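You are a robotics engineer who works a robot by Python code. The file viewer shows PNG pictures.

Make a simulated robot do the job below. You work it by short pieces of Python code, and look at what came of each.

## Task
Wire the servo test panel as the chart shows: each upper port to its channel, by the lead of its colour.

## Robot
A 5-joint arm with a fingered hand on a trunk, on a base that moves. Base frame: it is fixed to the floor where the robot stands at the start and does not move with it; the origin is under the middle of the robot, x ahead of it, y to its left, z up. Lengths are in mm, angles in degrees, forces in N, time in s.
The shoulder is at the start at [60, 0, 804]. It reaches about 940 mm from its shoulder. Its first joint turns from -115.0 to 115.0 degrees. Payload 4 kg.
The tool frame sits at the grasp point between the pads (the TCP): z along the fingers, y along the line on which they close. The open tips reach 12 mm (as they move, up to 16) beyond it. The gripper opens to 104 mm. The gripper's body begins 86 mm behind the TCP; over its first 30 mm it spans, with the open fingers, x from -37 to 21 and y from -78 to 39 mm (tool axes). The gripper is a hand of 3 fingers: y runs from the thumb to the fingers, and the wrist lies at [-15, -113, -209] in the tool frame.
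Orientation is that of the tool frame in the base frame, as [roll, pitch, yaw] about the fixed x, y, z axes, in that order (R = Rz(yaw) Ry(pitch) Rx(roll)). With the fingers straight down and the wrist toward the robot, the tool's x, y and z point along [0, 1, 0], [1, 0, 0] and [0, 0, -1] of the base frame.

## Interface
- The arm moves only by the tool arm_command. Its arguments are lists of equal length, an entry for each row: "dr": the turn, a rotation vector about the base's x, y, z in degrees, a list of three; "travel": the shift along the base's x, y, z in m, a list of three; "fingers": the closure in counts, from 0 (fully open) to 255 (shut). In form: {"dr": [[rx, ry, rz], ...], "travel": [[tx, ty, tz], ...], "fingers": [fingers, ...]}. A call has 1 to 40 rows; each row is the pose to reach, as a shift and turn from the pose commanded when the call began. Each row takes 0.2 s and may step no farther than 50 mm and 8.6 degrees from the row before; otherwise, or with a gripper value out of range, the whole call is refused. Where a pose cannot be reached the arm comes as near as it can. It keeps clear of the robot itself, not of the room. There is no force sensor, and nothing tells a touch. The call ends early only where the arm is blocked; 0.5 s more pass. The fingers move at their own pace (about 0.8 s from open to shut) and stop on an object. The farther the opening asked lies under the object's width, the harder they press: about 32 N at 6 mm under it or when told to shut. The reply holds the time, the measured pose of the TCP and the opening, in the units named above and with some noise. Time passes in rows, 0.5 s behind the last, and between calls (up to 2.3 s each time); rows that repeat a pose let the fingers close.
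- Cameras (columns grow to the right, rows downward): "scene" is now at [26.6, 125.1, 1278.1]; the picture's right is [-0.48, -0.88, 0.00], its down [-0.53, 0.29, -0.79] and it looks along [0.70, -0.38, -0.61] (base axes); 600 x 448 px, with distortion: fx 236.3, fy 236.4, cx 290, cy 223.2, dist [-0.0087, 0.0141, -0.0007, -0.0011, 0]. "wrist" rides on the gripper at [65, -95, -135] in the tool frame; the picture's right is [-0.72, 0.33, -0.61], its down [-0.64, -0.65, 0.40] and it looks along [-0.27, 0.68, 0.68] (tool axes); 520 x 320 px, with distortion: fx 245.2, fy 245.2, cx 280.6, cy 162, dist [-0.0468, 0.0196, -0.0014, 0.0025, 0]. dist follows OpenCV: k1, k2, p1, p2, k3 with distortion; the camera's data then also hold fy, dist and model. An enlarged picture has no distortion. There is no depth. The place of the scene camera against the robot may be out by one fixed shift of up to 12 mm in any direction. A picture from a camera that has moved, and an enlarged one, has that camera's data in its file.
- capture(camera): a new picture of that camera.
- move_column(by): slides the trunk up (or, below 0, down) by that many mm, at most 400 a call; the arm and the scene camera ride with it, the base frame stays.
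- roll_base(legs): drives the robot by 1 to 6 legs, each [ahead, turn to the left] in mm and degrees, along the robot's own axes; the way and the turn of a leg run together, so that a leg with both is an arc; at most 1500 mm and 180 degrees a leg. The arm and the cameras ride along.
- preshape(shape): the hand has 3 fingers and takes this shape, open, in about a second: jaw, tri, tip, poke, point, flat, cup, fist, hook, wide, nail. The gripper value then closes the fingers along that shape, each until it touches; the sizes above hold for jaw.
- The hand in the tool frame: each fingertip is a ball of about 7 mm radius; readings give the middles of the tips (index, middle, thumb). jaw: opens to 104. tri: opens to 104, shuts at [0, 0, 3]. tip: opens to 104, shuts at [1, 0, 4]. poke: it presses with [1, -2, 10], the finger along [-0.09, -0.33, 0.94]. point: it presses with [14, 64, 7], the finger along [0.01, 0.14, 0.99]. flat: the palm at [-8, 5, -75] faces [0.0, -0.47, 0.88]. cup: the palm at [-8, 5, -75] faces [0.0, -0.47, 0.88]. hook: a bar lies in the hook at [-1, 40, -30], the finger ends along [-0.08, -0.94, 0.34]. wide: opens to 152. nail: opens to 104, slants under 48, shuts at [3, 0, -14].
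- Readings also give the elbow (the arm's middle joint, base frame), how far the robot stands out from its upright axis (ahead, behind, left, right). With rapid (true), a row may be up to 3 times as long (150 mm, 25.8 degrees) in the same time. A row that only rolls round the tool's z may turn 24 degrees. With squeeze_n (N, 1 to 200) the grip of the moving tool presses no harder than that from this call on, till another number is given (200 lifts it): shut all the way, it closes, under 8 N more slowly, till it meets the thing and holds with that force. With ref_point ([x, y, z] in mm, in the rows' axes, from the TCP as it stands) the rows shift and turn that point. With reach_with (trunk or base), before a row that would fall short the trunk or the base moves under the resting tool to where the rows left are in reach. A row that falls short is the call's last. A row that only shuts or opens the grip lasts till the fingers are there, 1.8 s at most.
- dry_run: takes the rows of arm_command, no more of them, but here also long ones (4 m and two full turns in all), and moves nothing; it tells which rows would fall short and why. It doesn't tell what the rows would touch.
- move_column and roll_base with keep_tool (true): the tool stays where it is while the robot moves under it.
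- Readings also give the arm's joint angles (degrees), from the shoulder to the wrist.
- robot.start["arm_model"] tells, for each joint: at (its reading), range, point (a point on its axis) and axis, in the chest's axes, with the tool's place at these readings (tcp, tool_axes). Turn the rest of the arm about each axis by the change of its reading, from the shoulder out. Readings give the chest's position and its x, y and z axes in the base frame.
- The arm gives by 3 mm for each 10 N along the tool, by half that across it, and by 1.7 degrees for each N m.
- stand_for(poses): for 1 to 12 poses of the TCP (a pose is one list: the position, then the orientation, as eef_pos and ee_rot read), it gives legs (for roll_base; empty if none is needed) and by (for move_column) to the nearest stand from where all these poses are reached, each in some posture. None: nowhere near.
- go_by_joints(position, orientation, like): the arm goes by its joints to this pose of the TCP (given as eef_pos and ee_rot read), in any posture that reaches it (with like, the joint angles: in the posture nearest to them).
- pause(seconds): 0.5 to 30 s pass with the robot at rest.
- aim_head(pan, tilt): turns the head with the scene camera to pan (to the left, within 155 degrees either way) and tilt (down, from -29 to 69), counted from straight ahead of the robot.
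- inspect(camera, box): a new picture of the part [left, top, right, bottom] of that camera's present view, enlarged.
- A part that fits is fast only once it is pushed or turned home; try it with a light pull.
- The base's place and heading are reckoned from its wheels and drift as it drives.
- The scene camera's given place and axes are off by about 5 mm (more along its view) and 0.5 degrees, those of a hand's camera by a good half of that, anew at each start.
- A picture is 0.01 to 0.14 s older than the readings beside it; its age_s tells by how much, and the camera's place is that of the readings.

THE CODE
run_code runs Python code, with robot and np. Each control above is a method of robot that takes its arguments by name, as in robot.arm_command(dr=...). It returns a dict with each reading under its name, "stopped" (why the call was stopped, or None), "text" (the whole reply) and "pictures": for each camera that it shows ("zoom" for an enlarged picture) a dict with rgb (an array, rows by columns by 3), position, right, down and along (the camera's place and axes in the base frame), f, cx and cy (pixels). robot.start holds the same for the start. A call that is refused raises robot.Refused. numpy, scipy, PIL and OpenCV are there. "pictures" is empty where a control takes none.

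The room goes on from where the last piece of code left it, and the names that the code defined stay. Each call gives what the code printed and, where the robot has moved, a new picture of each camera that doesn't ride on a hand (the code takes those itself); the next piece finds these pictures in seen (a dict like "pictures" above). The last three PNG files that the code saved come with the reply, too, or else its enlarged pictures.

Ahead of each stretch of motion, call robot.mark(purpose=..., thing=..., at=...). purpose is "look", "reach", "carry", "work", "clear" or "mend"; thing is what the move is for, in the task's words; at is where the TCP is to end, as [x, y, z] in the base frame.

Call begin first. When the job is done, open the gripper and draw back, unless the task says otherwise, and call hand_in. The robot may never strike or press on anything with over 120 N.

Request:
begin()

```text
The code runs in /workdir/runs/start0.
t: 0.0
eef_pos: [175.4, -249.9, 1202.9]
ee_rot: [180.0, -0.2, 21.4]
opening: 103.6
shape: jaw
fingertips: [[6.1, 58.4, 2.7], [-11.0, 59.3, 3.1], [-0.4, -58.2, 2.0]]
joint angles: [68.2, -17.8, 0.0, 63.7, 0.0, 97.0, 0.5]
elbow: [37.4, 63.5, 1138.4]
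trunk travel left (down, up): [-317.0, 673.0]
robot x, y, heading: [3.4, 1.0, -0.1]
stands out: [286.0, 286.0, 326.0, 327.0]
chest position: [0.6, -0.8, 804.0]
chest axes: [[1.0, 0.0, 0.0], [0.0, 1.0, -0.0001], [0.0, 0.0001, 1.0]]
head pan, tilt: [-28.9, 37.4]
at 0 s; pictures: scene
```

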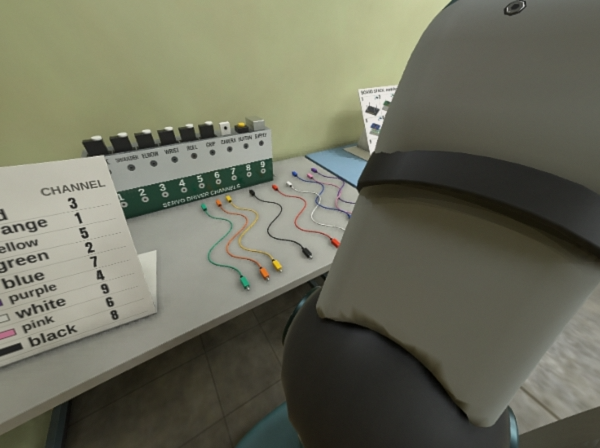

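```python
import json
s=robot.start
for k,v in s.items():
    if k!='pictures': print(k, v)
print(s['pictures'].keys())
for k,v in s['pictures']['scene'].items():
    if k!='rgb': print(k,v)
print([m for m in dir(robot) if not m.startswith('_')])
r=robot.inspect(camera='scene',box=[70,100,290,240])
r=robot.inspect(camera='scene',box=[180,150,380,300])
r=robot.capture(camera='wrist')
print(r['text'])
from PIL import Image
Image.fromarray(r['pictures']['wrist']['rgb']).save('w.png')
```

```text
stopped None
text t: 0.0
eef_pos: [175.4, -249.9, 1202.9]
ee_rot: [180.0, -0.2, 21.4]
opening: 103.6
shape: jaw
fingertips: [[6.1, 58.4, 2.7], [-11.0, 59.3, 3.1], [-0.4, -58.2, 2.0]]
joint angles: [68.2, -17.8, 0.0, 63.7, 0.0, 97.0, 0.5]
elbow: [37.4, 63.5, 1138.4]
trunk travel left (down, up): [-317.0, 673.0]
robot x, y, heading: [3.4, 1.0, -0.1]
stands out: [286.0, 286.0, 326.0, 327.0]
chest position: [0.6, -0.8, 804.0]
chest axes: [[1.0, 0.0, 0.0], [0.0, 1.0, -0.0001], [0.0, 0.0001, 1.0]]
head pan, tilt: [-28.9, 37.4]
t 0.0
eef_pos [175.4, -249.9, 1202.9]
ee_rot [180.0, -0.2, 21.4]
opening 103.6
shape jaw
fingertips [[6.1, 58.4, 2.7], [-11.0, 59.3, 3.1], [-0.4, -58.2, 2.0]]
joint angles [68.2, -17.8, 0.0, 63.7, 0.0, 97.0, 0.5]
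elbow [37.4, 63.5, 1138.4]
trunk travel left (down, up) [-317.0, 673.0]
robot x, y, heading [3.4, 1.0, -0.1]
stands out [286.0, 286.0, 326.0, 327.0]
chest position [0.6, -0.8, 804.0]
chest axes [[1.0, 0.0, 0.0], [0.0, 1.0, -0.0001], [0.0, 0.0001, 1.0]]
head pan, tilt [-28.9, 37.4]
arm_model {'at': [68.2, -17.76, 0.0, 63.73, 0.0, 97.03, 0.46], 'range': [[-112.0, 112.0], [-18.0, 155.0], [0.0, 0.0], [2.0, 147.0], [0.0, 0.0], [-115.0, 115.0], [-172.0, 172.0]], 'point': [[60.0, 0.0, -99.9], [60.0, -0.1, 0.1], [48.5, 28.8, 97.0], [34.8, 63.0, 334.7], [55.4, 11.4, 440.4], [119.8, -149.6, 608.0], [135.5, -188.7, 552.1]], 'axis': [[0.0, 0.0001, -1.0], [0.9285, 0.3713, 0.0], [0.0, 0.0, 0.0], [0.9285, 0.3713, 0.0], [0.0, 0.0, 0.0], [0.9285, 0.3713, 0.0], [0.2235, -0.5588, -0.7986]], 'slides': [False, False, False, False, False, False, False], 'tcp': [176.3, -249.4, 398.8], 'tool_axes': [[0.9309, 0.3653, 0.0048], [0.3653, -0.9309, 0.0], [0.0045, 0.0018, -1.0]]}
dict_keys(['scene', 'wrist'])
position [  26.6  125.1 1278.1]
right [-0.4834 -0.8754  0.    ]
down [-0.532   0.2937 -0.7942]
along [ 0.6952 -0.3839 -0.6077]
f 236.3
cx 290.0
cy 223.2
fy 236.4
dist [-0.0087  0.0141 -0.0007 -0.0011  0.    ]
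model radial
age_s 0.083
['Refused', 'start']
taken
at 0 s; pictures: w.png
```

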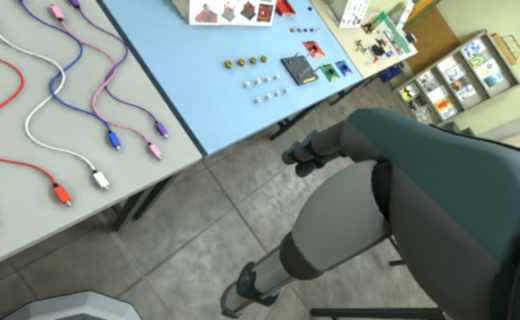

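```python
def sv(p,name,scale=1):
    im=Image.fromarray(p['rgb'])
    if scale!=1: im=im.resize((int(im.width*scale),int(im.height*scale)),Image.LANCZOS)
    im.save(name)
def zoom(box,name,cam='scene'):
    r=robot.inspect(camera=cam,box=box)
    p=r['pictures']['zoom']; sv(p,name)
    return p
z1=zoom([70,100,290,240],'z1.png')
z2=zoom([180,150,380,300],'z2.png')
z3=zoom([0,140,200,380],'z3.png')
for k,v in z1.items():
    print(k, v if k!='rgb' else v.shape)
print({k:v for k,v in r['pictures']['wrist'].items() if k!='rgb'})
```

```text
position [  26.6  125.1 1278.1]
right [-0.4834 -0.8754  0.    ]
down [-0.532   0.2937 -0.7942]
along [ 0.6952 -0.3839 -0.6077]
f 648.1
cx 599.7
cy 369.1
age_s 0.083
rgb (447, 600, 3)
{'position': array([ 200.9, -137.8, 1337.2]), 'right': array([-0.553 , -0.5676,  0.61  ]), 'down': array([-0.8332,  0.3741, -0.4073]), 'along': array([ 0.003 , -0.7334, -0.6798]), 'f': 245.2, 'cx': 280.6, 'cy': 162.0, 'fy': 245.2, 'dist': array([-0.0468,  0.0196, -0.0014,  0.0025,  0.    ]), 'model': 'radial', 'age_s': 0.093}
at 0 s; pictures: z1.png, z2.png, z3.png
```

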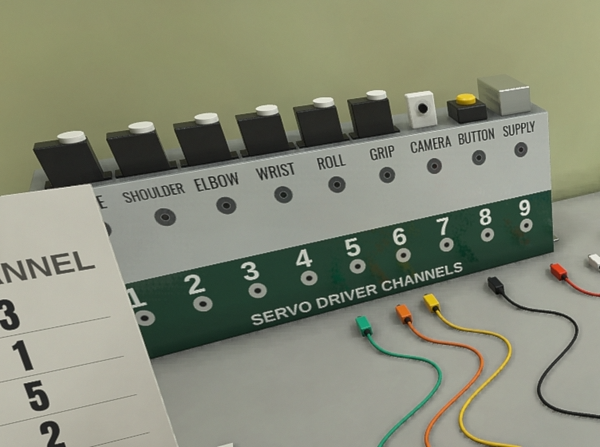

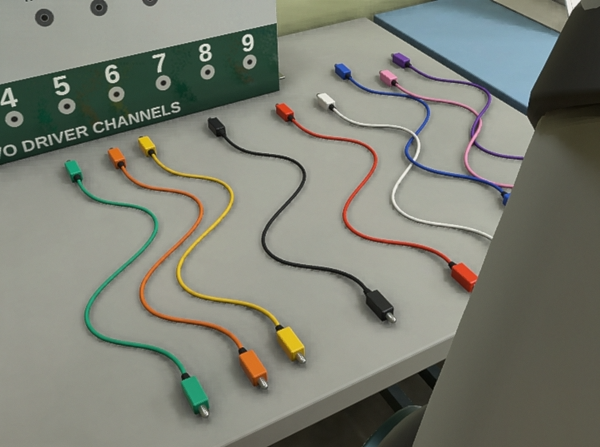

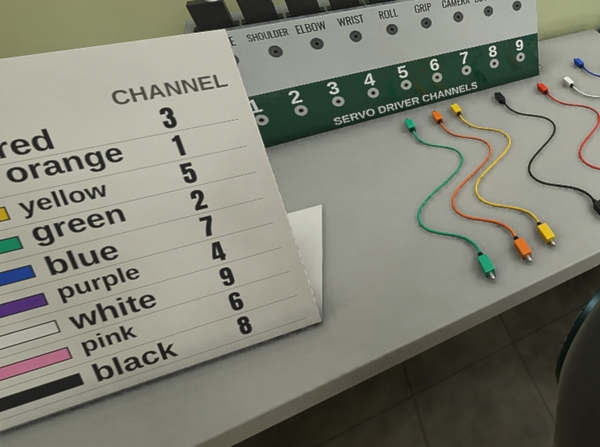

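```python
P0=robot.capture(camera='scene')['pictures']['scene']
W0=robot.capture(camera='wrist')['pictures']['wrist']
wz0=zoom([0,0,220,220],'wz0.png','wrist')
robot.mark(purpose='look',thing='chart',at=[175,-250,1203])
r=robot.aim_head(pan=10,tilt=35)
print(r['text'])
P1=robot.capture(camera='scene')['pictures']['scene']
print({k:v for k,v in P1.items() if k!='rgb'})
zc=zoom([40,130,340,370],'zc.png')
```

```text
t: 1.4
eef_pos: [175.4, -249.9, 1202.9]
ee_rot: [180.0, -0.2, 21.4]
opening: 103.6
shape: jaw
fingertips: [[6.1, 58.4, 2.7], [-11.0, 59.3, 3.1], [-0.4, -58.2, 2.0]]
joint angles: [68.2, -17.8, 0.0, 63.7, 0.0, 97.0, 0.5]
elbow: [37.4, 63.5, 1138.4]
trunk travel left (down, up): [-317.0, 673.0]
robot x, y, heading: [3.4, 1.0, -0.1]
stands out: [286.0, 286.0, 326.0, 327.0]
chest position: [0.6, -0.8, 804.0]
chest axes: [[1.0, 0.0, 0.0], [0.0, 1.0, -0.0001], [0.0, 0.0001, 1.0]]
head pan, tilt: [9.9, 35.1]
{'position': array([  39.2,  190.3, 1282.2]), 'right': array([ 1.719e-01, -9.851e-01,  1.000e-04]), 'down': array([-0.5662, -0.0988, -0.8183]), 'along': array([ 0.8062,  0.1406, -0.5748]), 'f': 236.3, 'cx': 290.0, 'cy': 223.2, 'fy': 236.4, 'dist': array([-0.0087,  0.0141, -0.0007, -0.0011,  0.    ]), 'model': 'radial', 'age_s': 0.099}
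at 1 s; pictures: scene, wz0.png, zc.png
```

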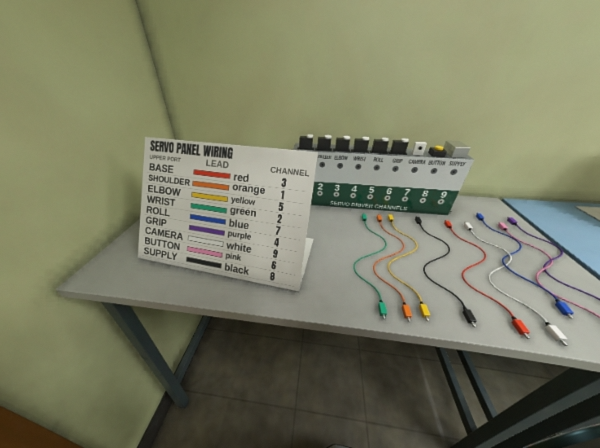

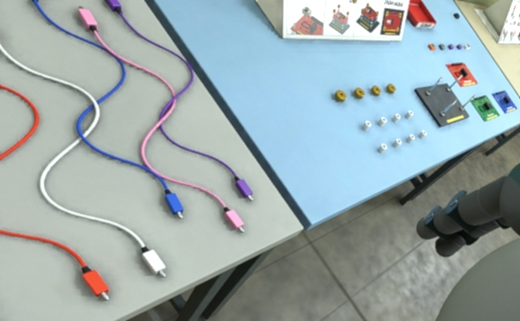

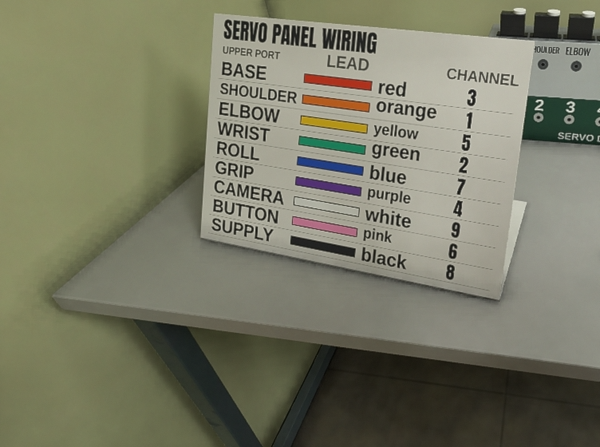

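```python
za=zoom([295,120,485,240],'za.png')
zb=zoom([340,200,600,370],'zb.png')
zd=zoom([440,270,600,370],'zd.png')
for p in (za,zb,zd): print({k:v for k,v in p.items() if k!='rgb'})
```

```text
{'position': array([  39.2,  190.3, 1282.2]), 'right': array([ 1.719e-01, -9.851e-01,  1.000e-04]), 'down': array([-0.5662, -0.0988, -0.8183]), 'along': array([ 0.8062,  0.1406, -0.5748]), 'f': 744.7, 'cx': -15.7, 'cy': 359.3, 'age_s': 0.099}
{'position': array([  39.2,  190.3, 1282.2]), 'right': array([ 1.719e-01, -9.851e-01,  1.000e-04]), 'down': array([-0.5662, -0.0988, -0.8183]), 'along': array([ 0.8062,  0.1406, -0.5748]), 'f': 558.8, 'cx': -118.4, 'cy': 76.7, 'age_s': 0.099}
{'position': array([  39.2,  190.3, 1282.2]), 'right': array([ 1.719e-01, -9.851e-01,  1.000e-04]), 'down': array([-0.5662, -0.0988, -0.8183]), 'along': array([ 0.8062,  0.1406, -0.5748]), 'f': 924.3, 'cx': -587.7, 'cy': -154.0, 'age_s': 0.099}
at 1 s; pictures: za.png, zb.png, zd.png
```

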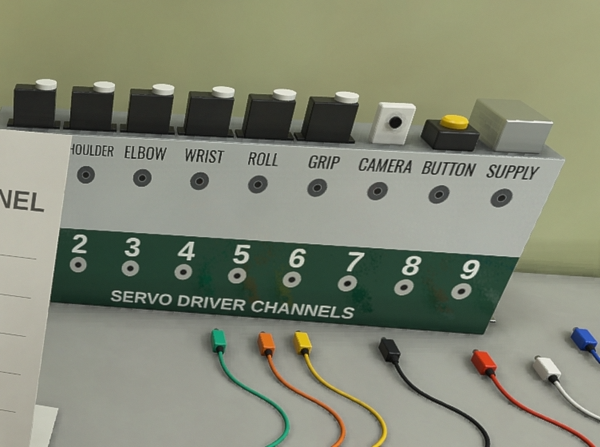

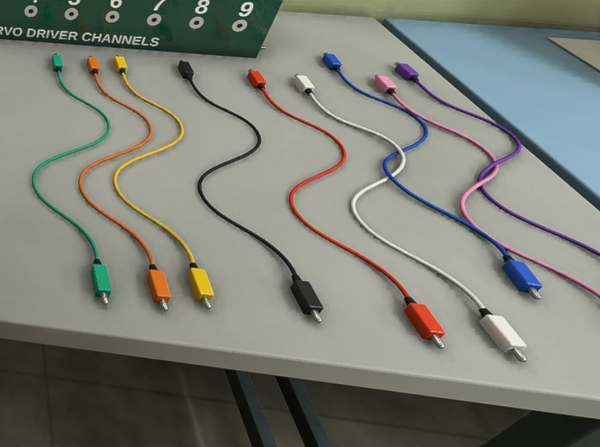

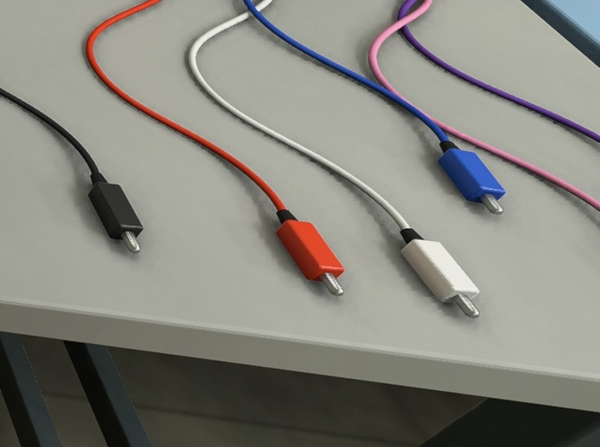

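```python
import cv2
from scipy.spatial.transform import Rotation as Rot
from scipy.optimize import least_squares
np.set_printoptions(precision=2,suppress=True,linewidth=160)
def ray(p,u,v):
    fx=p['f']; fy=p.get('fy',fx)
    if 'dist' in p and p['dist'] is not None:
        K=np.array([[fx,0,p['cx']],[0,fy,p['cy']],[0,0,1.]])
        xy=cv2.undistortPoints(np.array([[[u,v]]],float),K,np.array(p['dist'],float))[0,0]
    else: xy=np.array([(u-p['cx'])/fx,(v-p['cy'])/fy])
    d=np.array(p['along'])+xy[0]*np.array(p['right'])+xy[1]*np.array(p['down'])
    return np.array(p['position'],float), d/np.linalg.norm(d)
def proj(p,X):
    X=np.atleast_2d(np.array(X,float))-np.array(p['position'])
    c=np.stack([X@p['right'],X@p['down'],X@p['along']],1)
    x=c[:,0]/c[:,2]; y=c[:,1]/c[:,2]
    if 'dist' in p and p['dist'] is not None:
        k1,k2,p1,p2,k3=p['dist']; r2=x*x+y*y; f=1+k1*r2+k2*r2**2+k3*r2**3
        x,y=x*f+2*p1*x*y+p2*(r2+2*x*x), y*f+p1*(r2+2*y*y)+2*p2*x*y
    return np.stack([p['f']*x+p['cx'],p.get('fy',p['f'])*y+p['cy']],1)
def tri(obs):
    A=np.zeros((3,3));b=np.zeros(3);rs=[]
    for p,u,v in obs:
        o,d=ray(p,u,v);M=np.eye(3)-np.outer(d,d);A+=M;b+=M@o;rs.append((o,M))
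    X=np.linalg.solve(A,b)
    return X,[round(float(np.linalg.norm(M@(X-o))),1) for o,M in rs]
def onz(p,u,v,z):
    o,d=ray(p,u,v); return o+d*(z-o[2])/d[2]
for n,a,b in [('red',(107,298),(341,293)),('white',(164,275),(477,316)),('blue',(182,217),(501,212))]:
    print(n,tri([(wz0,*a),(zd,*b)]))
# sockets from two head poses
up1=[(165,217),(226,205),(283,195),(337,184),(387,175),(434,166),(478,158),(520,149)]
up2=[(86,175),(142,178),(199,181),(257,184),(317,187),(377,191),(438,194),(501,198)]
lo1=[(203,303),(257,290),(309,278),(357,266),(403,255),(446,245),(487,235),(526,225)]
lo2=[(78,265),(130,268),(183,272),(237,276),(291,280),(347,284),(403,287),(461,291)]
for a,b in zip(up1+lo1,up2+lo2): print(tri([(z1,*a),(za,*b)]))
```

```text
red (array([ 331.15, -192.6 ,  870.62]), [7.3, 7.3])
white (array([ 330.23, -246.38,  870.42]), [7.1, 7.1])
blue (array([ 390.72, -296.83,  870.72]), [7.7, 7.7])
(array([ 774.83,  213.21, 1001.22]), [1.3, 1.3])
(array([ 778.23,  156.92, 1000.78]), [1.6, 1.6])
(array([ 779.58,  100.72, 1000.48]), [1.2, 1.2])
(array([790.24,  42.63, 997.58]), [1.6, 1.6])
(array([ 781.49,  -12.3 , 1001.3 ]), [1.2, 1.2])
(array([ 779.67,  -67.42, 1002.23]), [1.6, 1.6])
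(array([ 778.72, -121.95, 1003.11]), [1.3, 1.3])
(array([ 771.96, -174.38, 1006.54]), [2.1, 2.1])
(array([784.16, 214.01, 894.21]), [2.0, 2.0])
(array([779.62, 157.43, 897.65]), [1.6, 1.6])
(array([783.37, 100.42, 895.95]), [1.6, 1.6])
(array([774.48,  45.37, 901.36]), [1.9, 1.9])
(array([784.12, -12.22, 896.97]), [2.1, 2.1])
(array([775.92, -65.85, 901.58]), [1.9, 1.9])
(array([ 786.76, -124.78,  897.39]), [1.6, 1.6])
(array([ 784.9 , -180.13,  899.51]), [2.0, 2.0])
at 1 s; pictures: none, as the robot has not moved
```

```python
def onx(p,u,v,x):
    o,d=ray(p,u,v); return o+d*(x-o[0])/d[0]
print('panel corners',onx(za,486,333,780),onx(za,565,159,780),onx(z1,553,252,780),onx(z1,546,107,780))
print('servo top',onx(za,347,97,800))
for zt in (850,860):
    print('zt',zt)
    print(' table edge',onz(P1,56,291,zt),onz(P1,300,322,zt),onz(P1,590,363,zt),onz(zd,0,303,zt),onz(zd,599,381,zt))
    print(' wrist table corner',onz(wz0,303,229,zt),onz(wz0,120,320,zt),onz(wz0,145,0,zt))
    print(' chart bottom',onz(zc,201,238,zt),onz(zc,499,299,zt),onz(zc,527,202,zt))
    for n,uv in dict(g=(218,341),o=(267,344),y=(303,343),k=(390,351),r=(484,362),w=(547,369),b=(586,340)).items(): print('  far',n,onz(za,*uv,zt+7))
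    for n,uv in dict(g=(101,279),o=(159,286),y=(201,284),k=(306,298),r=(424,321),w=(503,333),b=(521,276)).items(): print('  near',n,onz(zb,*uv,zt+7))
    print(' far pink, purple',onz(zb,385,84,zt+7),onz(zb,406,72,zt+7))
print(tri([(z3,228,33),(zc,535,41)]),tri([(z3,321,322),(zc,499,299)]))
# big crop of the white and red plug
a=zoom([505,305,580,355],'a.png')
b=zoom([40,150,125,215],'b.png','wrist')
c=zoom([370,290,445,335],'c.png')
```

```text
panel corners [ 780.   -218.29  852.95] [ 780.   -217.2  1041.74] [ 780.   -215.86  854.78] [ 780.   -215.88 1050.97]
servo top [ 800.    -22.28 1082.09]
zt 850
 table edge [293.73 767.25 850.  ] [310.72 217.28 850.  ] [ 325.35 -278.12  850.  ] [319.69 -45.64 850.  ] [ 327.46 -296.75  850.  ]
 wrist table corner [ 311.1  -449.98  850.  ] [ 302.16 -197.55  850.  ] [ 755.08 -440.37  850.  ]
 chart bottom [419.6  661.67 850.  ] [386.49 231.1  850.  ] [579.94 214.65 850.  ]
  far g [709.25  62.96 857.  ]
  far o [712.18  14.01 857.  ]
  far y [720.44 -22.6  857.  ]
  far k [ 720.39 -106.61  857.  ]
  far r [ 715.97 -193.    857.  ]
  far w [ 713.78 -249.17  857.  ]
  far b [ 776.48 -311.15  857.  ]
  near g [365.65  52.66 857.  ]
  near o [367.04   4.33 857.  ]
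  near y [375.37 -31.96 857.  ]
  near k [ 376.28 -115.64  857.  ]
  near r [ 370.04 -201.31  857.  ]
  near w [ 369.36 -257.35  857.  ]
  near b [ 432.22 -311.1   857.  ]
 far pink, purple [ 731.88 -353.1   857.  ] [ 767.27 -396.05  857.  ]
zt 860
 table edge [287.84 753.9  860.  ] [304.43 216.65 860.  ] [ 318.73 -267.28  860.  ] [313.2  -40.18 860.  ] [ 320.79 -285.48  860.  ]
 wrist table corner [ 308.84 -443.57  860.  ] [ 300.09 -196.33  860.  ] [ 743.7  -434.16  860.  ]
 chart bottom [410.79 650.77 860.  ] [378.45 230.16 860.  ] [567.43 214.09 860.  ]
  far g [693.49  65.95 867.  ]
  far o [696.35  18.16 867.  ]
  far y [704.42 -17.59 867.  ]
  far k [704.37 -99.63 867.  ]
  far r [ 700.05 -183.98  867.  ]
  far w [ 697.92 -238.84  867.  ]
  far b [ 759.14 -299.36  867.  ]
  near g [357.97  55.9  867.  ]
  near o [359.33   8.7  867.  ]
  near y [367.47 -26.74 867.  ]
  near k [ 368.35 -108.44  867.  ]
  near r [ 362.26 -192.1   867.  ]
  near w [ 361.59 -246.82  867.  ]
  near b [ 422.98 -299.31  867.  ]
 far pink, purple [ 715.59 -340.32  867.  ] [ 750.14 -382.26  867.  ]
(array([ 551.  ,  217.98, 1112.38]), [1.2, 1.2]) (array([389.48, 231.32, 846.98]), [0.4, 0.4])
at 1 s; pictures: a.png, b.png, c.png
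```

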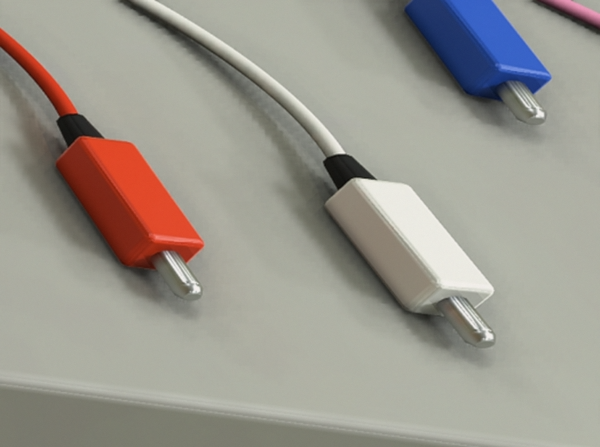

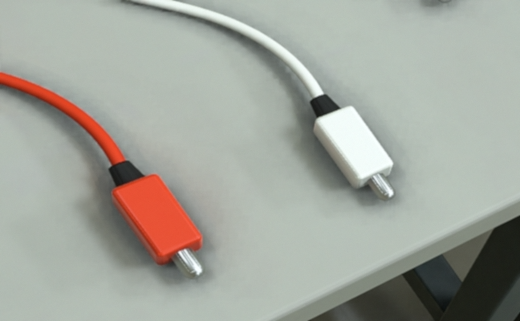

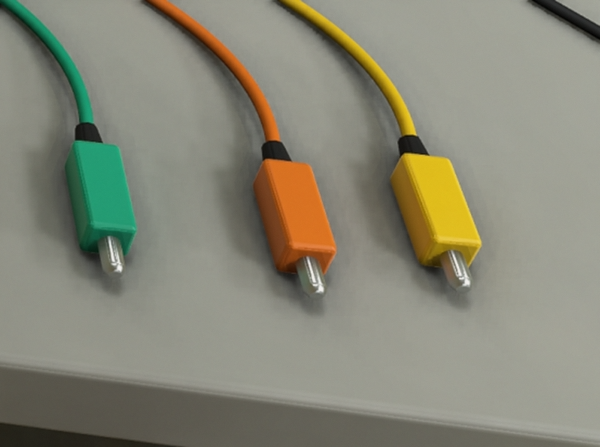

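```python
zt=850
for h in (14,16,18):
    T=[onz(a,*uv,zt+h) for uv in [(357,179),(408,184),(494,288),(440,286)]]
    B=[onz(a,*uv,zt) for uv in [(325,206),(410,313)]]
    print(h,np.array(T),np.array(B),onz(a,490,342,zt+h/2),onz(a,337,158,zt+h/2),sep='\n')
AM=robot.start['arm_model']
JI=[0,1,3,5,6]
AX=np.array([AM['axis'][i] for i in JI]);AX/=np.linalg.norm(AX,axis=1)[:,None]
PT=np.array([AM['point'][i] for i in JI]);Q0=np.array([AM['at'][i] for i in JI])
RNG=np.array([AM['range'][i] for i in JI])
R0=np.array(AM['tool_axes']).T; U_,_,V_=np.linalg.svd(R0); R0=U_@V_
T0=np.array(AM['tcp'])
def fk_chest(q,full=False):
    R=np.eye(3);t=np.zeros(3);pts=[]
    for i in range(5):
        pts.append(R@PT[i]+t)
        Ri=Rot.from_rotvec(AX[i]*np.radians(q[i]-Q0[i])).as_matrix()
        t=R@(PT[i]-Ri@PT[i])+t;R=R@Ri
    if full: return R@T0+t,R@R0,pts
    return R@T0+t,R@R0
p,R,pts=fk_chest([0,0,0,0,0],True)
print(p,R,pts,sep='\n')
print(R.T@(pts[3]-p),R.T@(pts[4]-p), R0.T@AX[4])
```

```text
14
[[ 379.72 -249.41  864.  ]
 [ 380.31 -259.94  864.  ]
 [ 355.69 -260.67  864.  ]
 [ 354.19 -249.47  864.  ]]
[[ 382.11 -252.03  850.  ]
 [ 356.51 -253.07  850.  ]]
[ 347.05 -258.25  857.  ]
[ 390.65 -255.9   857.  ]
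16
[[ 378.09 -247.3   866.  ]
 [ 378.68 -257.79  866.  ]
 [ 354.18 -258.52  866.  ]
 [ 352.69 -247.36  866.  ]]
[[ 382.11 -252.03  850.  ]
 [ 356.51 -253.07  850.  ]]
[ 346.32 -257.2   858.  ]
[ 389.83 -254.85  858.  ]
18
[[ 376.46 -245.2   868.  ]
 [ 377.05 -255.63  868.  ]
 [ 352.67 -256.36  868.  ]
 [ 351.18 -245.26  868.  ]]
[[ 382.11 -252.03  850.  ]
 [ 356.51 -253.07  850.  ]]
[ 345.6  -256.14  859.  ]
[ 389.  -253.8  859. ]
[ 95.26  15.03 929.52]
[[ 0.  -0.8  0.6]
 [ 1.  -0.  -0. ]
 [ 0.   0.6  0.8]]
[array([ 60. ,   0. , -99.9]), array([60.08, -0.04,  0.1 ]), array([ 97.41,  -0.04, 339.48]), array([ 60.02,  -0.07, 694.05]), array([ 60.  ,  -0.02, 764.05])]
[ -15.13 -113.55 -209.27] [ -15.07  -71.41 -153.37] [0.  0.6 0.8]
at 1 s; pictures: none, as the robot has not moved
```

```python
robot.mark(purpose='look',thing='floor and table legs',at=[175,-250,1203])
r=robot.aim_head(pan=-10,tilt=64)
P2=robot.capture(camera='scene')['pictures']['scene']
print({k:v for k,v in P2.items() if k!='rgb'})
im=(255*(P2['rgb']/255.)**0.6).astype(np.uint8)
Image.fromarray(im).resize((1200,896),Image.LANCZOS).save('p2.png')
im=(255*(W0['rgb']/255.)**0.7).astype(np.uint8)
Image.fromarray(im).resize((1040,640),Image.LANCZOS).save('w0.png')
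```

```text
{'position': array([   7.6,  161. , 1238.4]), 'right': array([-0.17, -0.98,  0.  ]), 'down': array([-0.89,  0.16, -0.44]), 'along': array([ 0.43, -0.08, -0.9 ]), 'f': 236.3, 'cx': 290.0, 'cy': 223.2, 'fy': 236.4, 'dist': array([-0.01,  0.01, -0.  , -0.  ,  0.  ]), 'model': 'radial', 'age_s': 0.104}
at 3 s; pictures: scene, p2.png, w0.png
```

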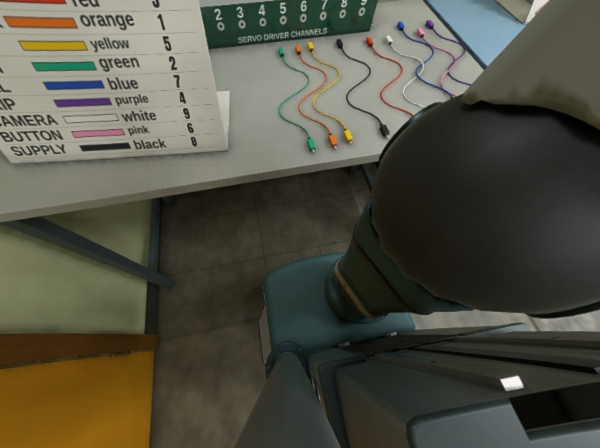

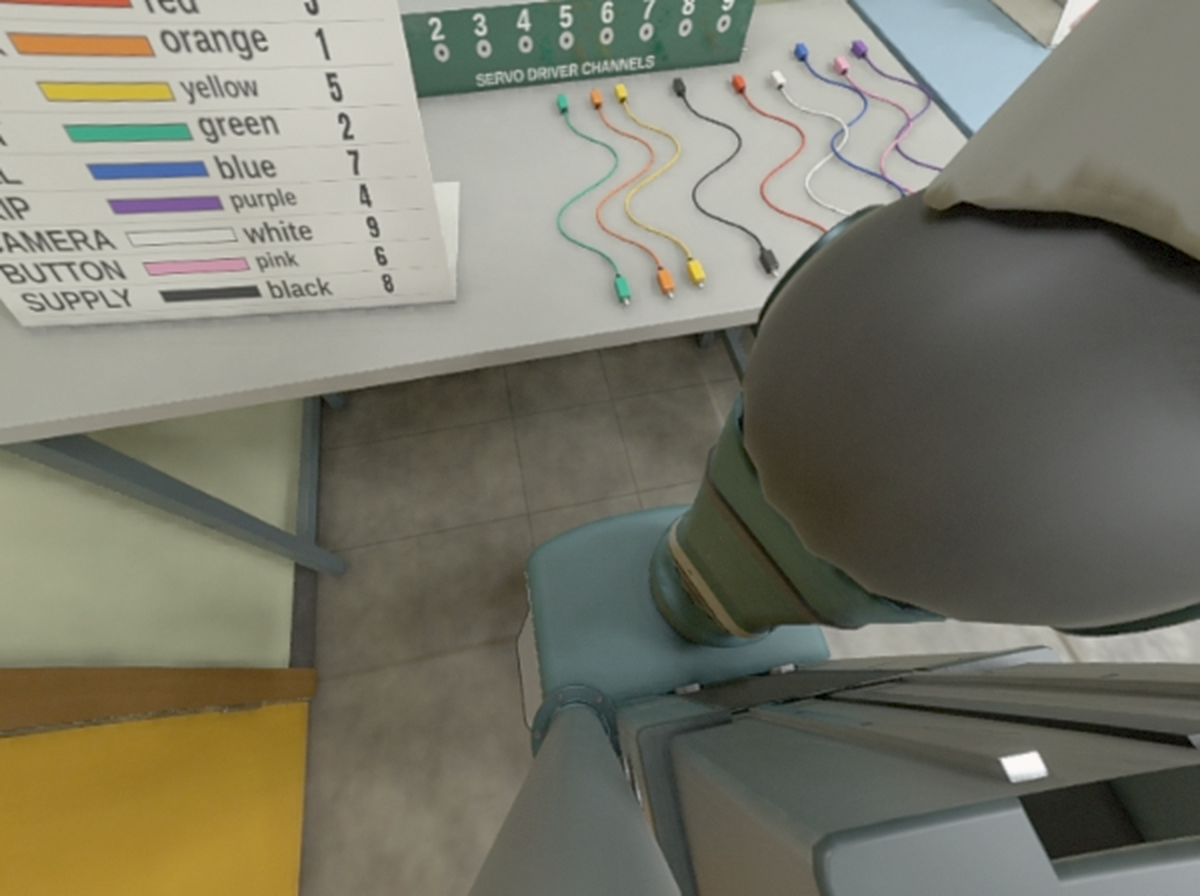

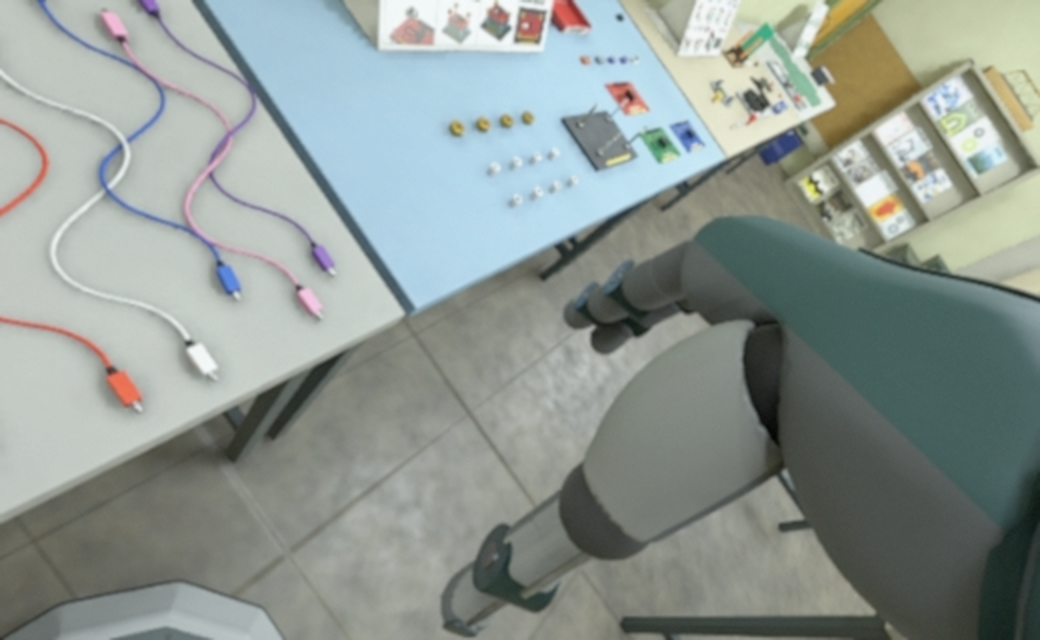

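```python
for n,uv in dict(legR=(232,460),legBlueL=(270,437),legBlueR=(543,277),bar1=(622,625),bar2=(780,527),leg3=(662,208),shelf=(850,250)).items():
    print(n,onz(W0,uv[0]/2,uv[1]/2,0))
print('base top edge', [onz(W0,u/2,v/2,z) for u,v in [(180,582),(268,610),(75,598)] for z in (300,)])
print('left leg',onz(P2,345/2,565/2,0),onz(P2,335/2,405/2,0),onz(P2,703/2,345/2,0))
for z in (600,650,700):
    print(z,[onz(P2,u/2,v/2,z) for u,v in [(530,555),(600,520),(690,505),(545,700),(825,650)]])
print('yellow table', [onz(P2,315/2,670/2,z) for z in (0,450,750)])
print('blue table edge',onz(W0,412/2,312/2,850),onz(W0,728/2,158/2,850))
print('blue card',onz(W0,378/2,50/2,850),onz(W0,545/2,52/2,850))
zz=zoom([280,240,520,320],'zz.png','wrist')
```

```text
legR [ 362.23 -396.68    0.  ]
legBlueL [ 366.88 -488.61    0.  ]
legBlueR [  409.36 -1645.84     0.  ]
bar1 [ -713.67 -1027.08     0.  ]
bar2 [-1185.76 -2071.67     0.  ]
leg3 [  454.12 -2881.1     -0.  ]
shelf [ -843.42 -6051.72     0.  ]
base top edge [array([ 196.76, -191.54,  300.  ]), array([  76.  , -263.63,  300.  ]), array([260.64, -91.96, 300.  ])]
left leg [369.68 716.67   0.  ] [868.48 765.9    0.  ] [ 893.32 -402.46    0.  ]
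600 [array([164.65, 201.86, 600.  ]), array([196.24,  99.29, 600.  ]), array([195.55, -30.69, 600.  ]), array([-10.45, 206.38, 600.  ]), array([ -16.99, -144.68,  600.  ])]
650 [array([152.35, 198.66, 650.  ]), array([181.47, 104.13, 650.  ]), array([180.83, -15.68, 650.  ]), array([ -9.04, 202.82, 650.  ]), array([ -15.06, -120.74,  650.  ])]
700 [array([140.05, 195.46, 700.  ]), array([166.69, 108.96, 700.  ]), array([166.11,  -0.67, 700.  ]), array([ -7.62, 199.27, 700.  ]), array([-13.14, -96.79, 700.  ])]
yellow table [array([129.97, 776.07,   0.  ]), array([ 85.51, 552.57, 450.  ]), array([ 55.86, 403.57, 750.  ])]
blue table edge [ 310.52 -461.27  850.  ] [  344.04 -1683.83   850.  ]
blue card [ 692.67 -659.54  850.  ] [  705.31 -1090.57   850.  ]
at 3 s; pictures: zz.png
```

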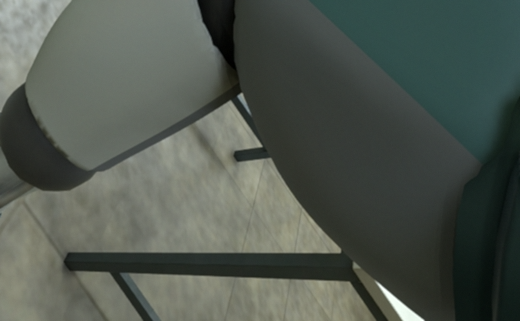

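```python
zP2a=zoom([190,0,400,100],'t.png')
zP2b=zoom([260,20,480,170],'t.png')
robot.mark(purpose='reach',thing='leads (raise the trunk over the table)',at=[175,-250,1603])
r=robot.move_column(by=400)
print(r['text'])
r=robot.aim_head(pan=8,tilt=56)
print(r['text'])
P3=robot.capture(camera='scene')['pictures']['scene']
W3=robot.capture(camera='wrist')['pictures']['wrist']
print({k:v for k,v in P3.items() if k!='rgb'})
sv(P3,'p3.png',2); sv(W3,'w3.png',2)
```

```text
t: 8.2
eef_pos: [176.7, -250.3, 1602.0]
ee_rot: [180.0, -0.2, 21.4]
opening: 103.6
shape: jaw
fingertips: [[6.1, 58.4, 2.7], [-11.0, 59.3, 3.1], [-0.4, -58.2, 2.0]]
joint angles: [68.2, -17.8, 0.0, 63.8, 0.0, 97.0, 0.4]
elbow: [35.5, 60.5, 1538.5]
trunk travel left (down, up): [-717.0, 273.0]
robot x, y, heading: [3.4, 1.0, -0.1]
stands out: [286.0, 286.0, 326.0, 327.0]
chest position: [-1.0, -0.8, 1203.1]
chest axes: [[1.0, 0.0, 0.0], [0.0, 1.0, -0.0001], [0.0, 0.0001, 1.0]]
head pan, tilt: [-10.0, 64.0]
t: 9.4
eef_pos: [176.7, -250.3, 1602.3]
ee_rot: [180.0, -0.2, 21.4]
opening: 103.6
shape: jaw
fingertips: [[6.1, 58.4, 2.7], [-11.0, 59.3, 3.1], [-0.4, -58.2, 2.0]]
joint angles: [68.2, -17.7, 0.0, 63.7, 0.0, 97.1, 0.4]
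elbow: [35.5, 60.5, 1538.5]
trunk travel left (down, up): [-717.0, 273.0]
robot x, y, heading: [3.4, 1.0, -0.1]
stands out: [286.0, 286.0, 326.0, 327.0]
chest position: [-1.0, -0.8, 1203.1]
chest axes: [[1.0, 0.0, 0.0], [0.0, 1.0, -0.0001], [0.0, 0.0001, 1.0]]
head pan, tilt: [8.0, 55.9]
{'position': array([  19. ,  184. , 1648.5]), 'right': array([ 0.14, -0.99,  0.  ]), 'down': array([-0.82, -0.12, -0.56]), 'along': array([ 0.55,  0.08, -0.83]), 'f': 236.3, 'cx': 290.0, 'cy': 223.2, 'fy': 236.4, 'dist': array([-0.01,  0.01, -0.  , -0.  ,  0.  ]), 'model': 'radial', 'age_s': 0.086}
at 9 s; pictures: scene, t.png, p3.png, w3.png
```

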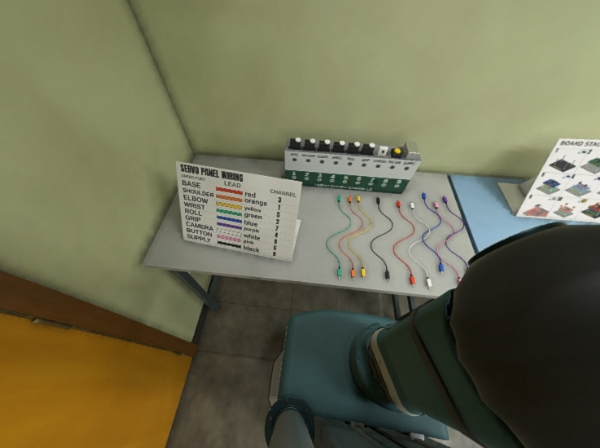

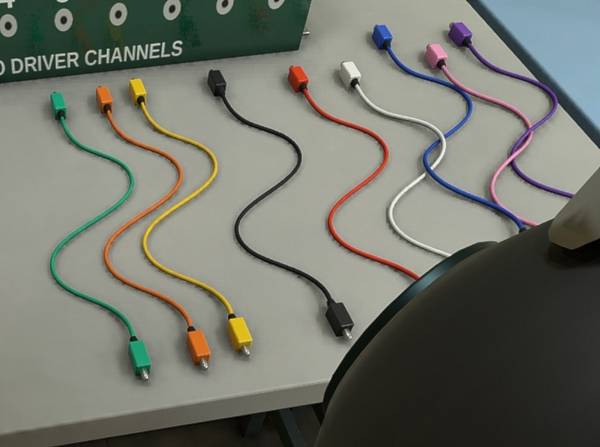

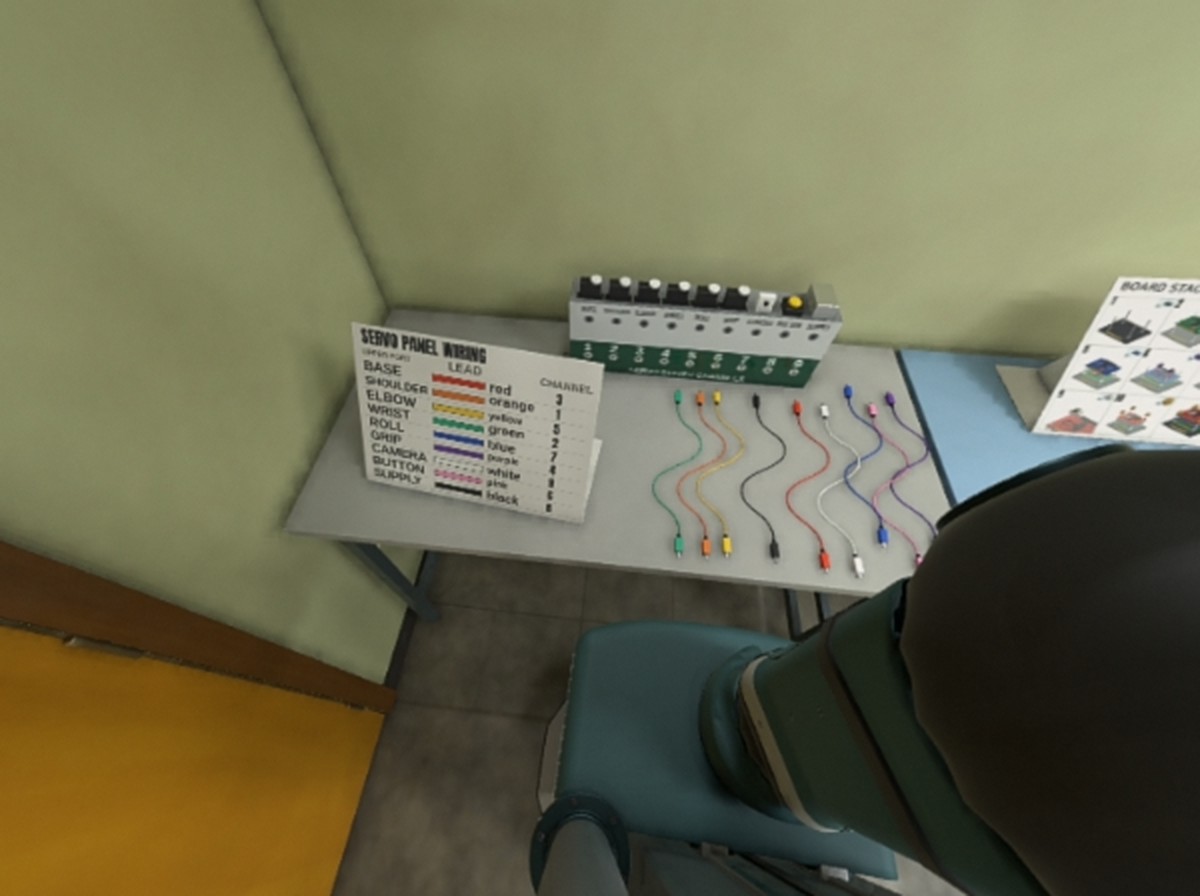

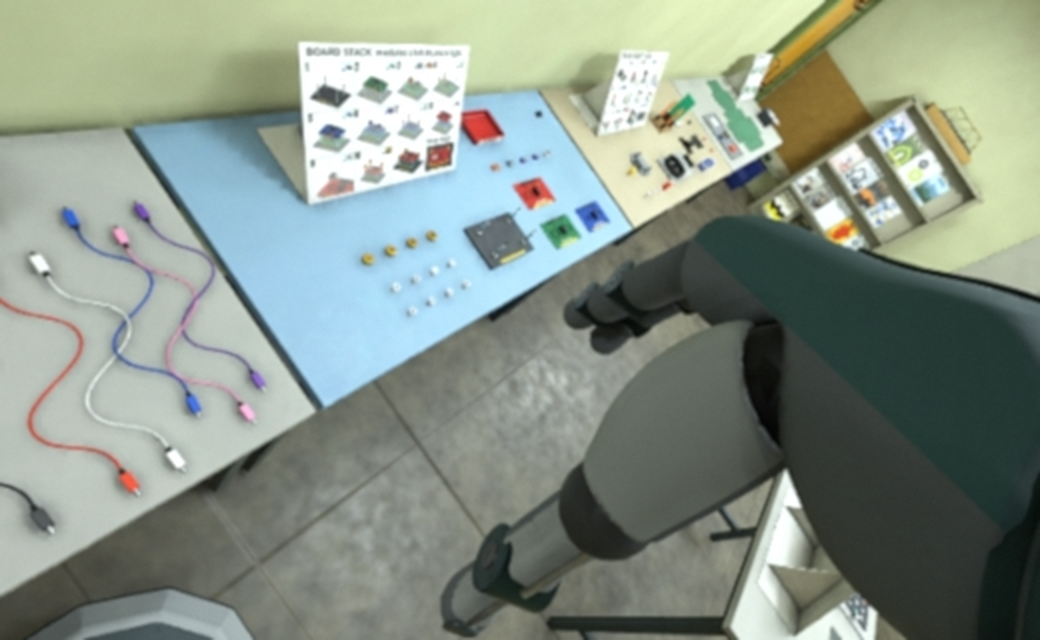

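```python
z3a=zoom([275,125,430,235],'a.png')
z3b=zoom([310,175,490,305],'b.png')
z3c=zoom([160,140,330,270],'c.png')
w3a=zoom([0,80,180,280],'t.png','wrist')
sv(z3a,'a.png',2);sv(z3b,'b.png',2);sv(z3c,'c.png',1)
```

```text
at 9 s; pictures: a.png, b.png, c.png
```

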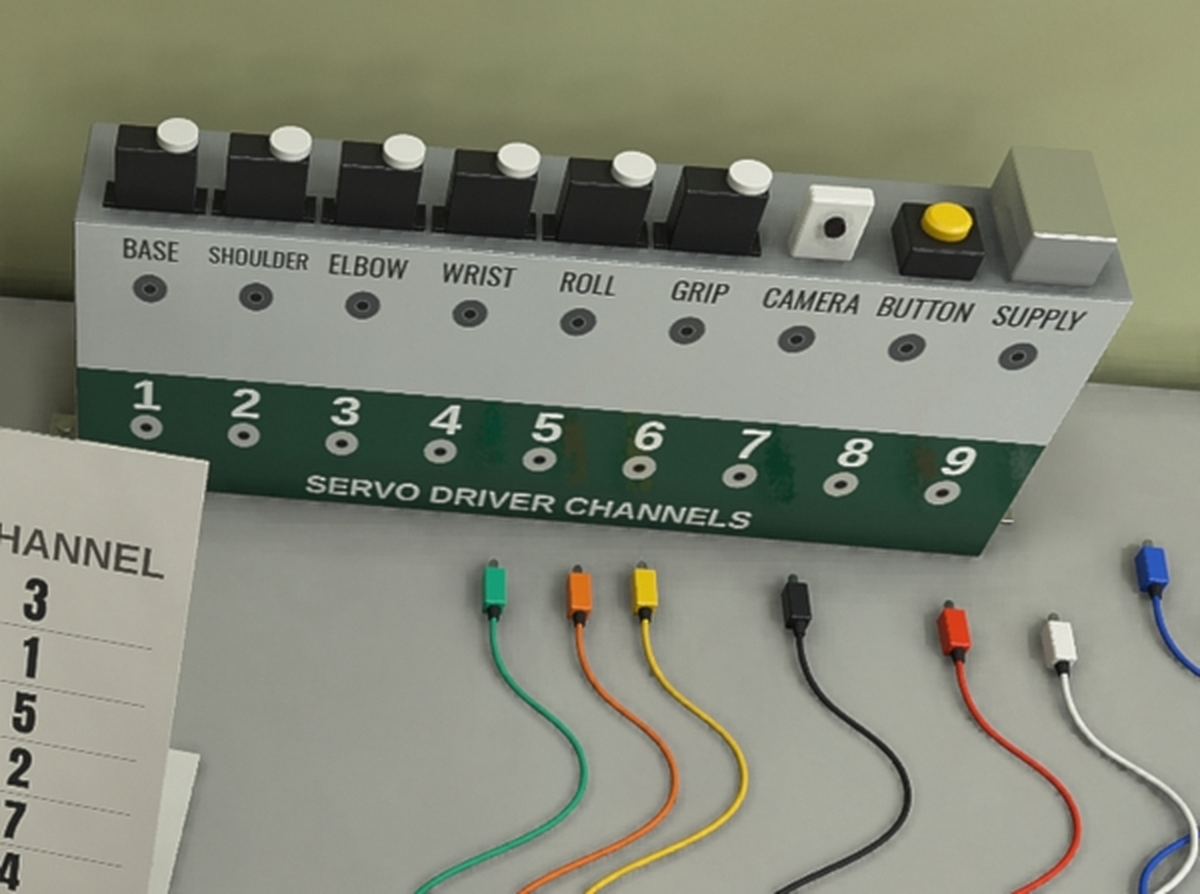

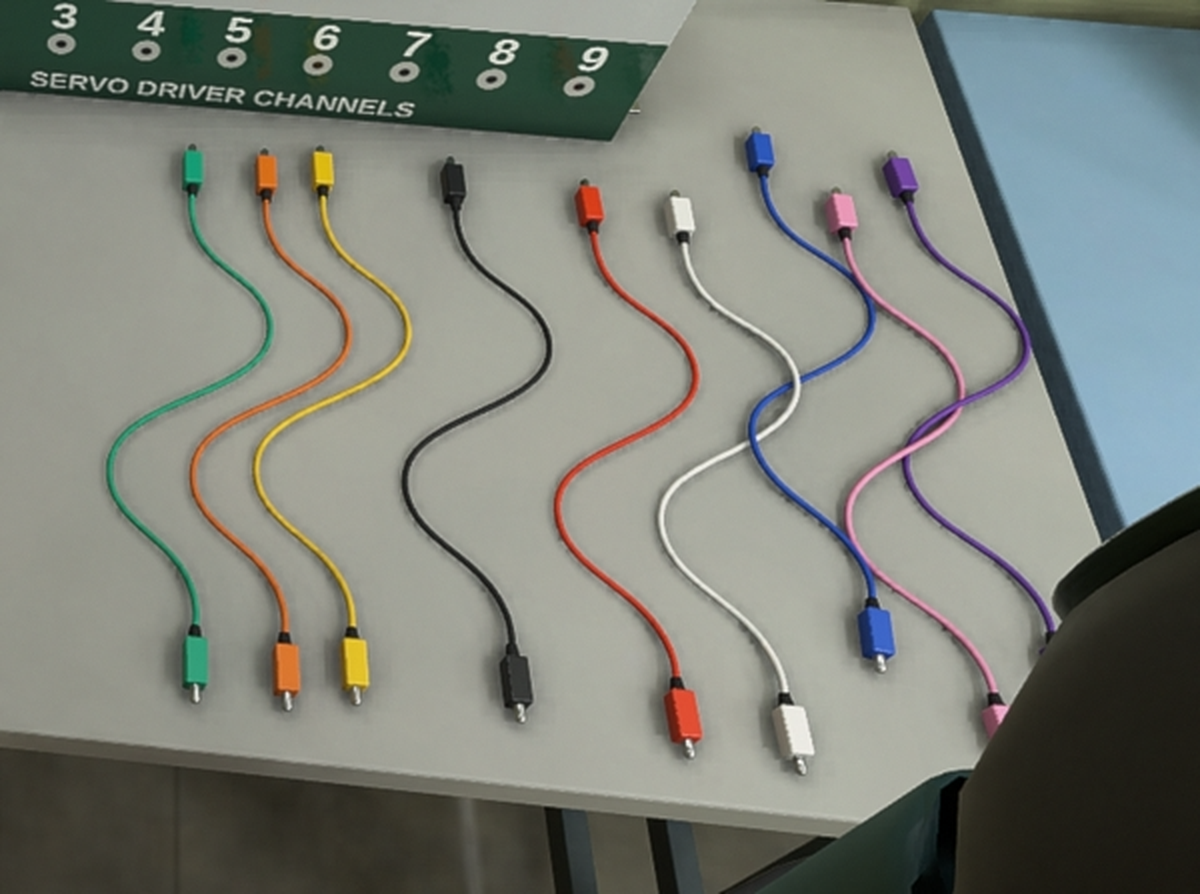

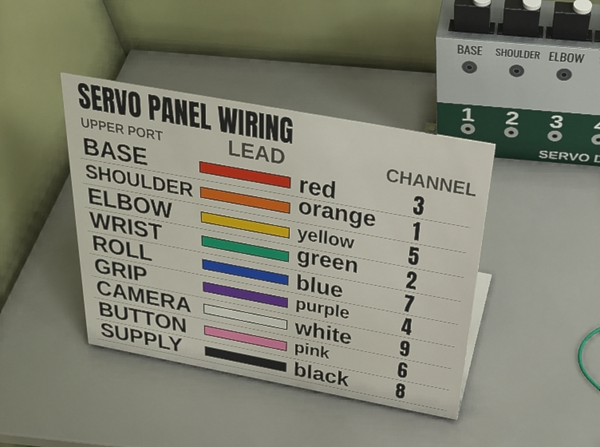

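```python
def h(u,v): return ((u+.5)/2-.5,(v+.5)/2-.5)
OBS=[]  # (cam,pic,name,u,v)
up3=[(149,288),(255,296),(362,305),(469,313),(578,322),(686,330),(796,338),(906,347),(1017,356)]
lo3=[(146,427),(244,435),(341,443),(440,451),(539,459),(639,468),(739,476),(841,484),(942,492)]
for i in range(9):
    OBS.append(('s',z3a,f'U{i}',*h(*up3[i]))); OBS.append(('s',z3a,f'L{i}',*h(*lo3[i])))
for i in range(8):
    OBS+= [('s',z1,f'U{i+1}',*up1[i]),('s',z1,f'L{i+1}',*lo1[i]),('s',za,f'U{i+1}',*up2[i]),('s',za,f'L{i+1}',*lo2[i])]
OBS+=[('s',z3a,'pbr',*h(980,556)),('s',za,'pbr',486,333),('s',z1,'pbr',553,252),
      ('s',z3a,'ptr',*h(1132,302)),('s',za,'ptr',565,159),
      ('s',z3a,'ctr',*h(208,461)),('s',z3c,'ctr',495,143),('s',zc,'ctr',535,41),('s',z3,'ctr',228,33),('s',z1,'ctr',91,184),
      ('s',z3c,'ctl',61,72),('s',zc,'ctl',214,14),('s',z3c,'cbr',458,419),('s',zc,'cbr',499,299),('s',z3,'cbr',321,322),
      ('s',z3c,'cbl',89,344),('s',zc,'cbl',201,238),('s',z3c,'cfoot',492,274),('s',zc,'cfoot',527,202),
      ('s',z3a,'horn5',*h(749,175)),('s',za,'horn5',347,97),('s',z1,'horn5',377,95)]
for n,a3,ab,aw in [('g',(195,701),(105,303),None),('o',(288,708),(165,309),None),('y',(356,703),(208,307),None),('k',(521,720),(320,321),None),('r',(690,754),(442,347),(107,298)),('w',(802,772),(524,360),(164,275)),('b',(882,669),(538,298),(182,217))]:
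    OBS+=[('s',z3b,'tip'+n,*h(*a3)),('s',zb,'tip'+n,*ab)]
    if aw: OBS.append(('w',wz0,'tip'+n,*aw))
for n,uv in dict(r=(139,493),w=(185,470),b=(198,415),k=(52,532)).items(): OBS.append(('w',W3,'tip'+n,*h(*uv)))
def corr(p,c):
    # c: base shift(3), camera-frame offset(3), camera-frame rotation deg(3)
    B=np.stack([p['right'],p['down'],p['along']],1)
    q=dict(p); q['position']=np.array(p['position'])+c[:3]+B@c[3:6]
    B=B@Rot.from_rotvec(np.radians(c[6:9])).as_matrix()
    q['right'],q['down'],q['along']=B.T
    return q
names=sorted({o[2] for o in OBS if o[2][0] not in 'UL'})
X0=[tri([(o[1],o[3],o[4]) for o in OBS if o[2]==n])[0] for n in names]
def sock(pp,n):
    x,y,z,yaw,sp,dz=pp[:6]; i=int(n[1]); t=(4-i)*sp
    return np.array([x-np.sin(np.radians(yaw))*t,y+np.cos(np.radians(yaw))*t,z+(dz if n[0]=='U' else 0)])
def res(x):
    cs=x[:9];cw=np.r_[0,0,0,x[9:15]];pp=x[15:21];X=dict(zip(names,x[21:].reshape(-1,3)))
    out=[]
    for c,p,n,u,v in OBS:
        Xn=sock(pp,n) if n[0] in 'UL' else X[n]
        out+=list((proj(corr(p,cs if c=='s' else cw),Xn)[0]-(u,v))/(0.7 if n[0] in 'UL' else 1.2))
    out+=list(cs[:3]/7)+list(cs[3:6]/4)+list(cs[6:]/0.4)+list(cw[3:6]/2)+list(cw[6:]/0.25)
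    return np.array(out)
sol=least_squares(res,np.r_[np.zeros(15),780,45,898,0,56,103,np.ravel(X0)],loss='soft_l1')
x=sol.x;print('cs',x[:9],'cw',x[9:15],'panel',x[15:21],'rms',np.sqrt(np.mean(sol.fun**2)))
for n,X in zip(names,x[21:].reshape(-1,3)): print(n,X)
CS=x[:9].copy();CW=np.r_[0,0,0,x[9:15]];PP=x[15:21].copy()
```

```text
cs [-11.77   5.34  -3.35   3.98   5.55   1.81  -0.19   0.26  -0.04] cw [ 0.08 -0.68  0.09  0.05  0.08 -0.03] panel [745.84  46.04 896.62   1.62  55.02 100.22] rms 0.485497240237328
cbl [395.38 646.18 851.28]
cbr [361.18 228.06 852.79]
cfoot [553.35 211.95 849.64]
ctl [ 546.63  635.28 1111.07]
ctr [ 513.78  215.9  1110.22]
horn5 [ 768.95  -19.37 1076.2 ]
pbr [ 749.44 -211.86  851.89]
ptr [ 752.37 -212.41 1036.39]
tipb [ 392.55 -308.21  851.18]
tipg [324.38  52.74 852.38]
tipk [ 336.09 -114.61  854.56]
tipo [327.59   4.53 851.73]
tipr [ 330.01 -199.63  852.68]
tipw [ 329.26 -255.29  852.2 ]
tipy [334.86 -30.48 852.71]
at 9 s; pictures: none, as the robot has not moved
```

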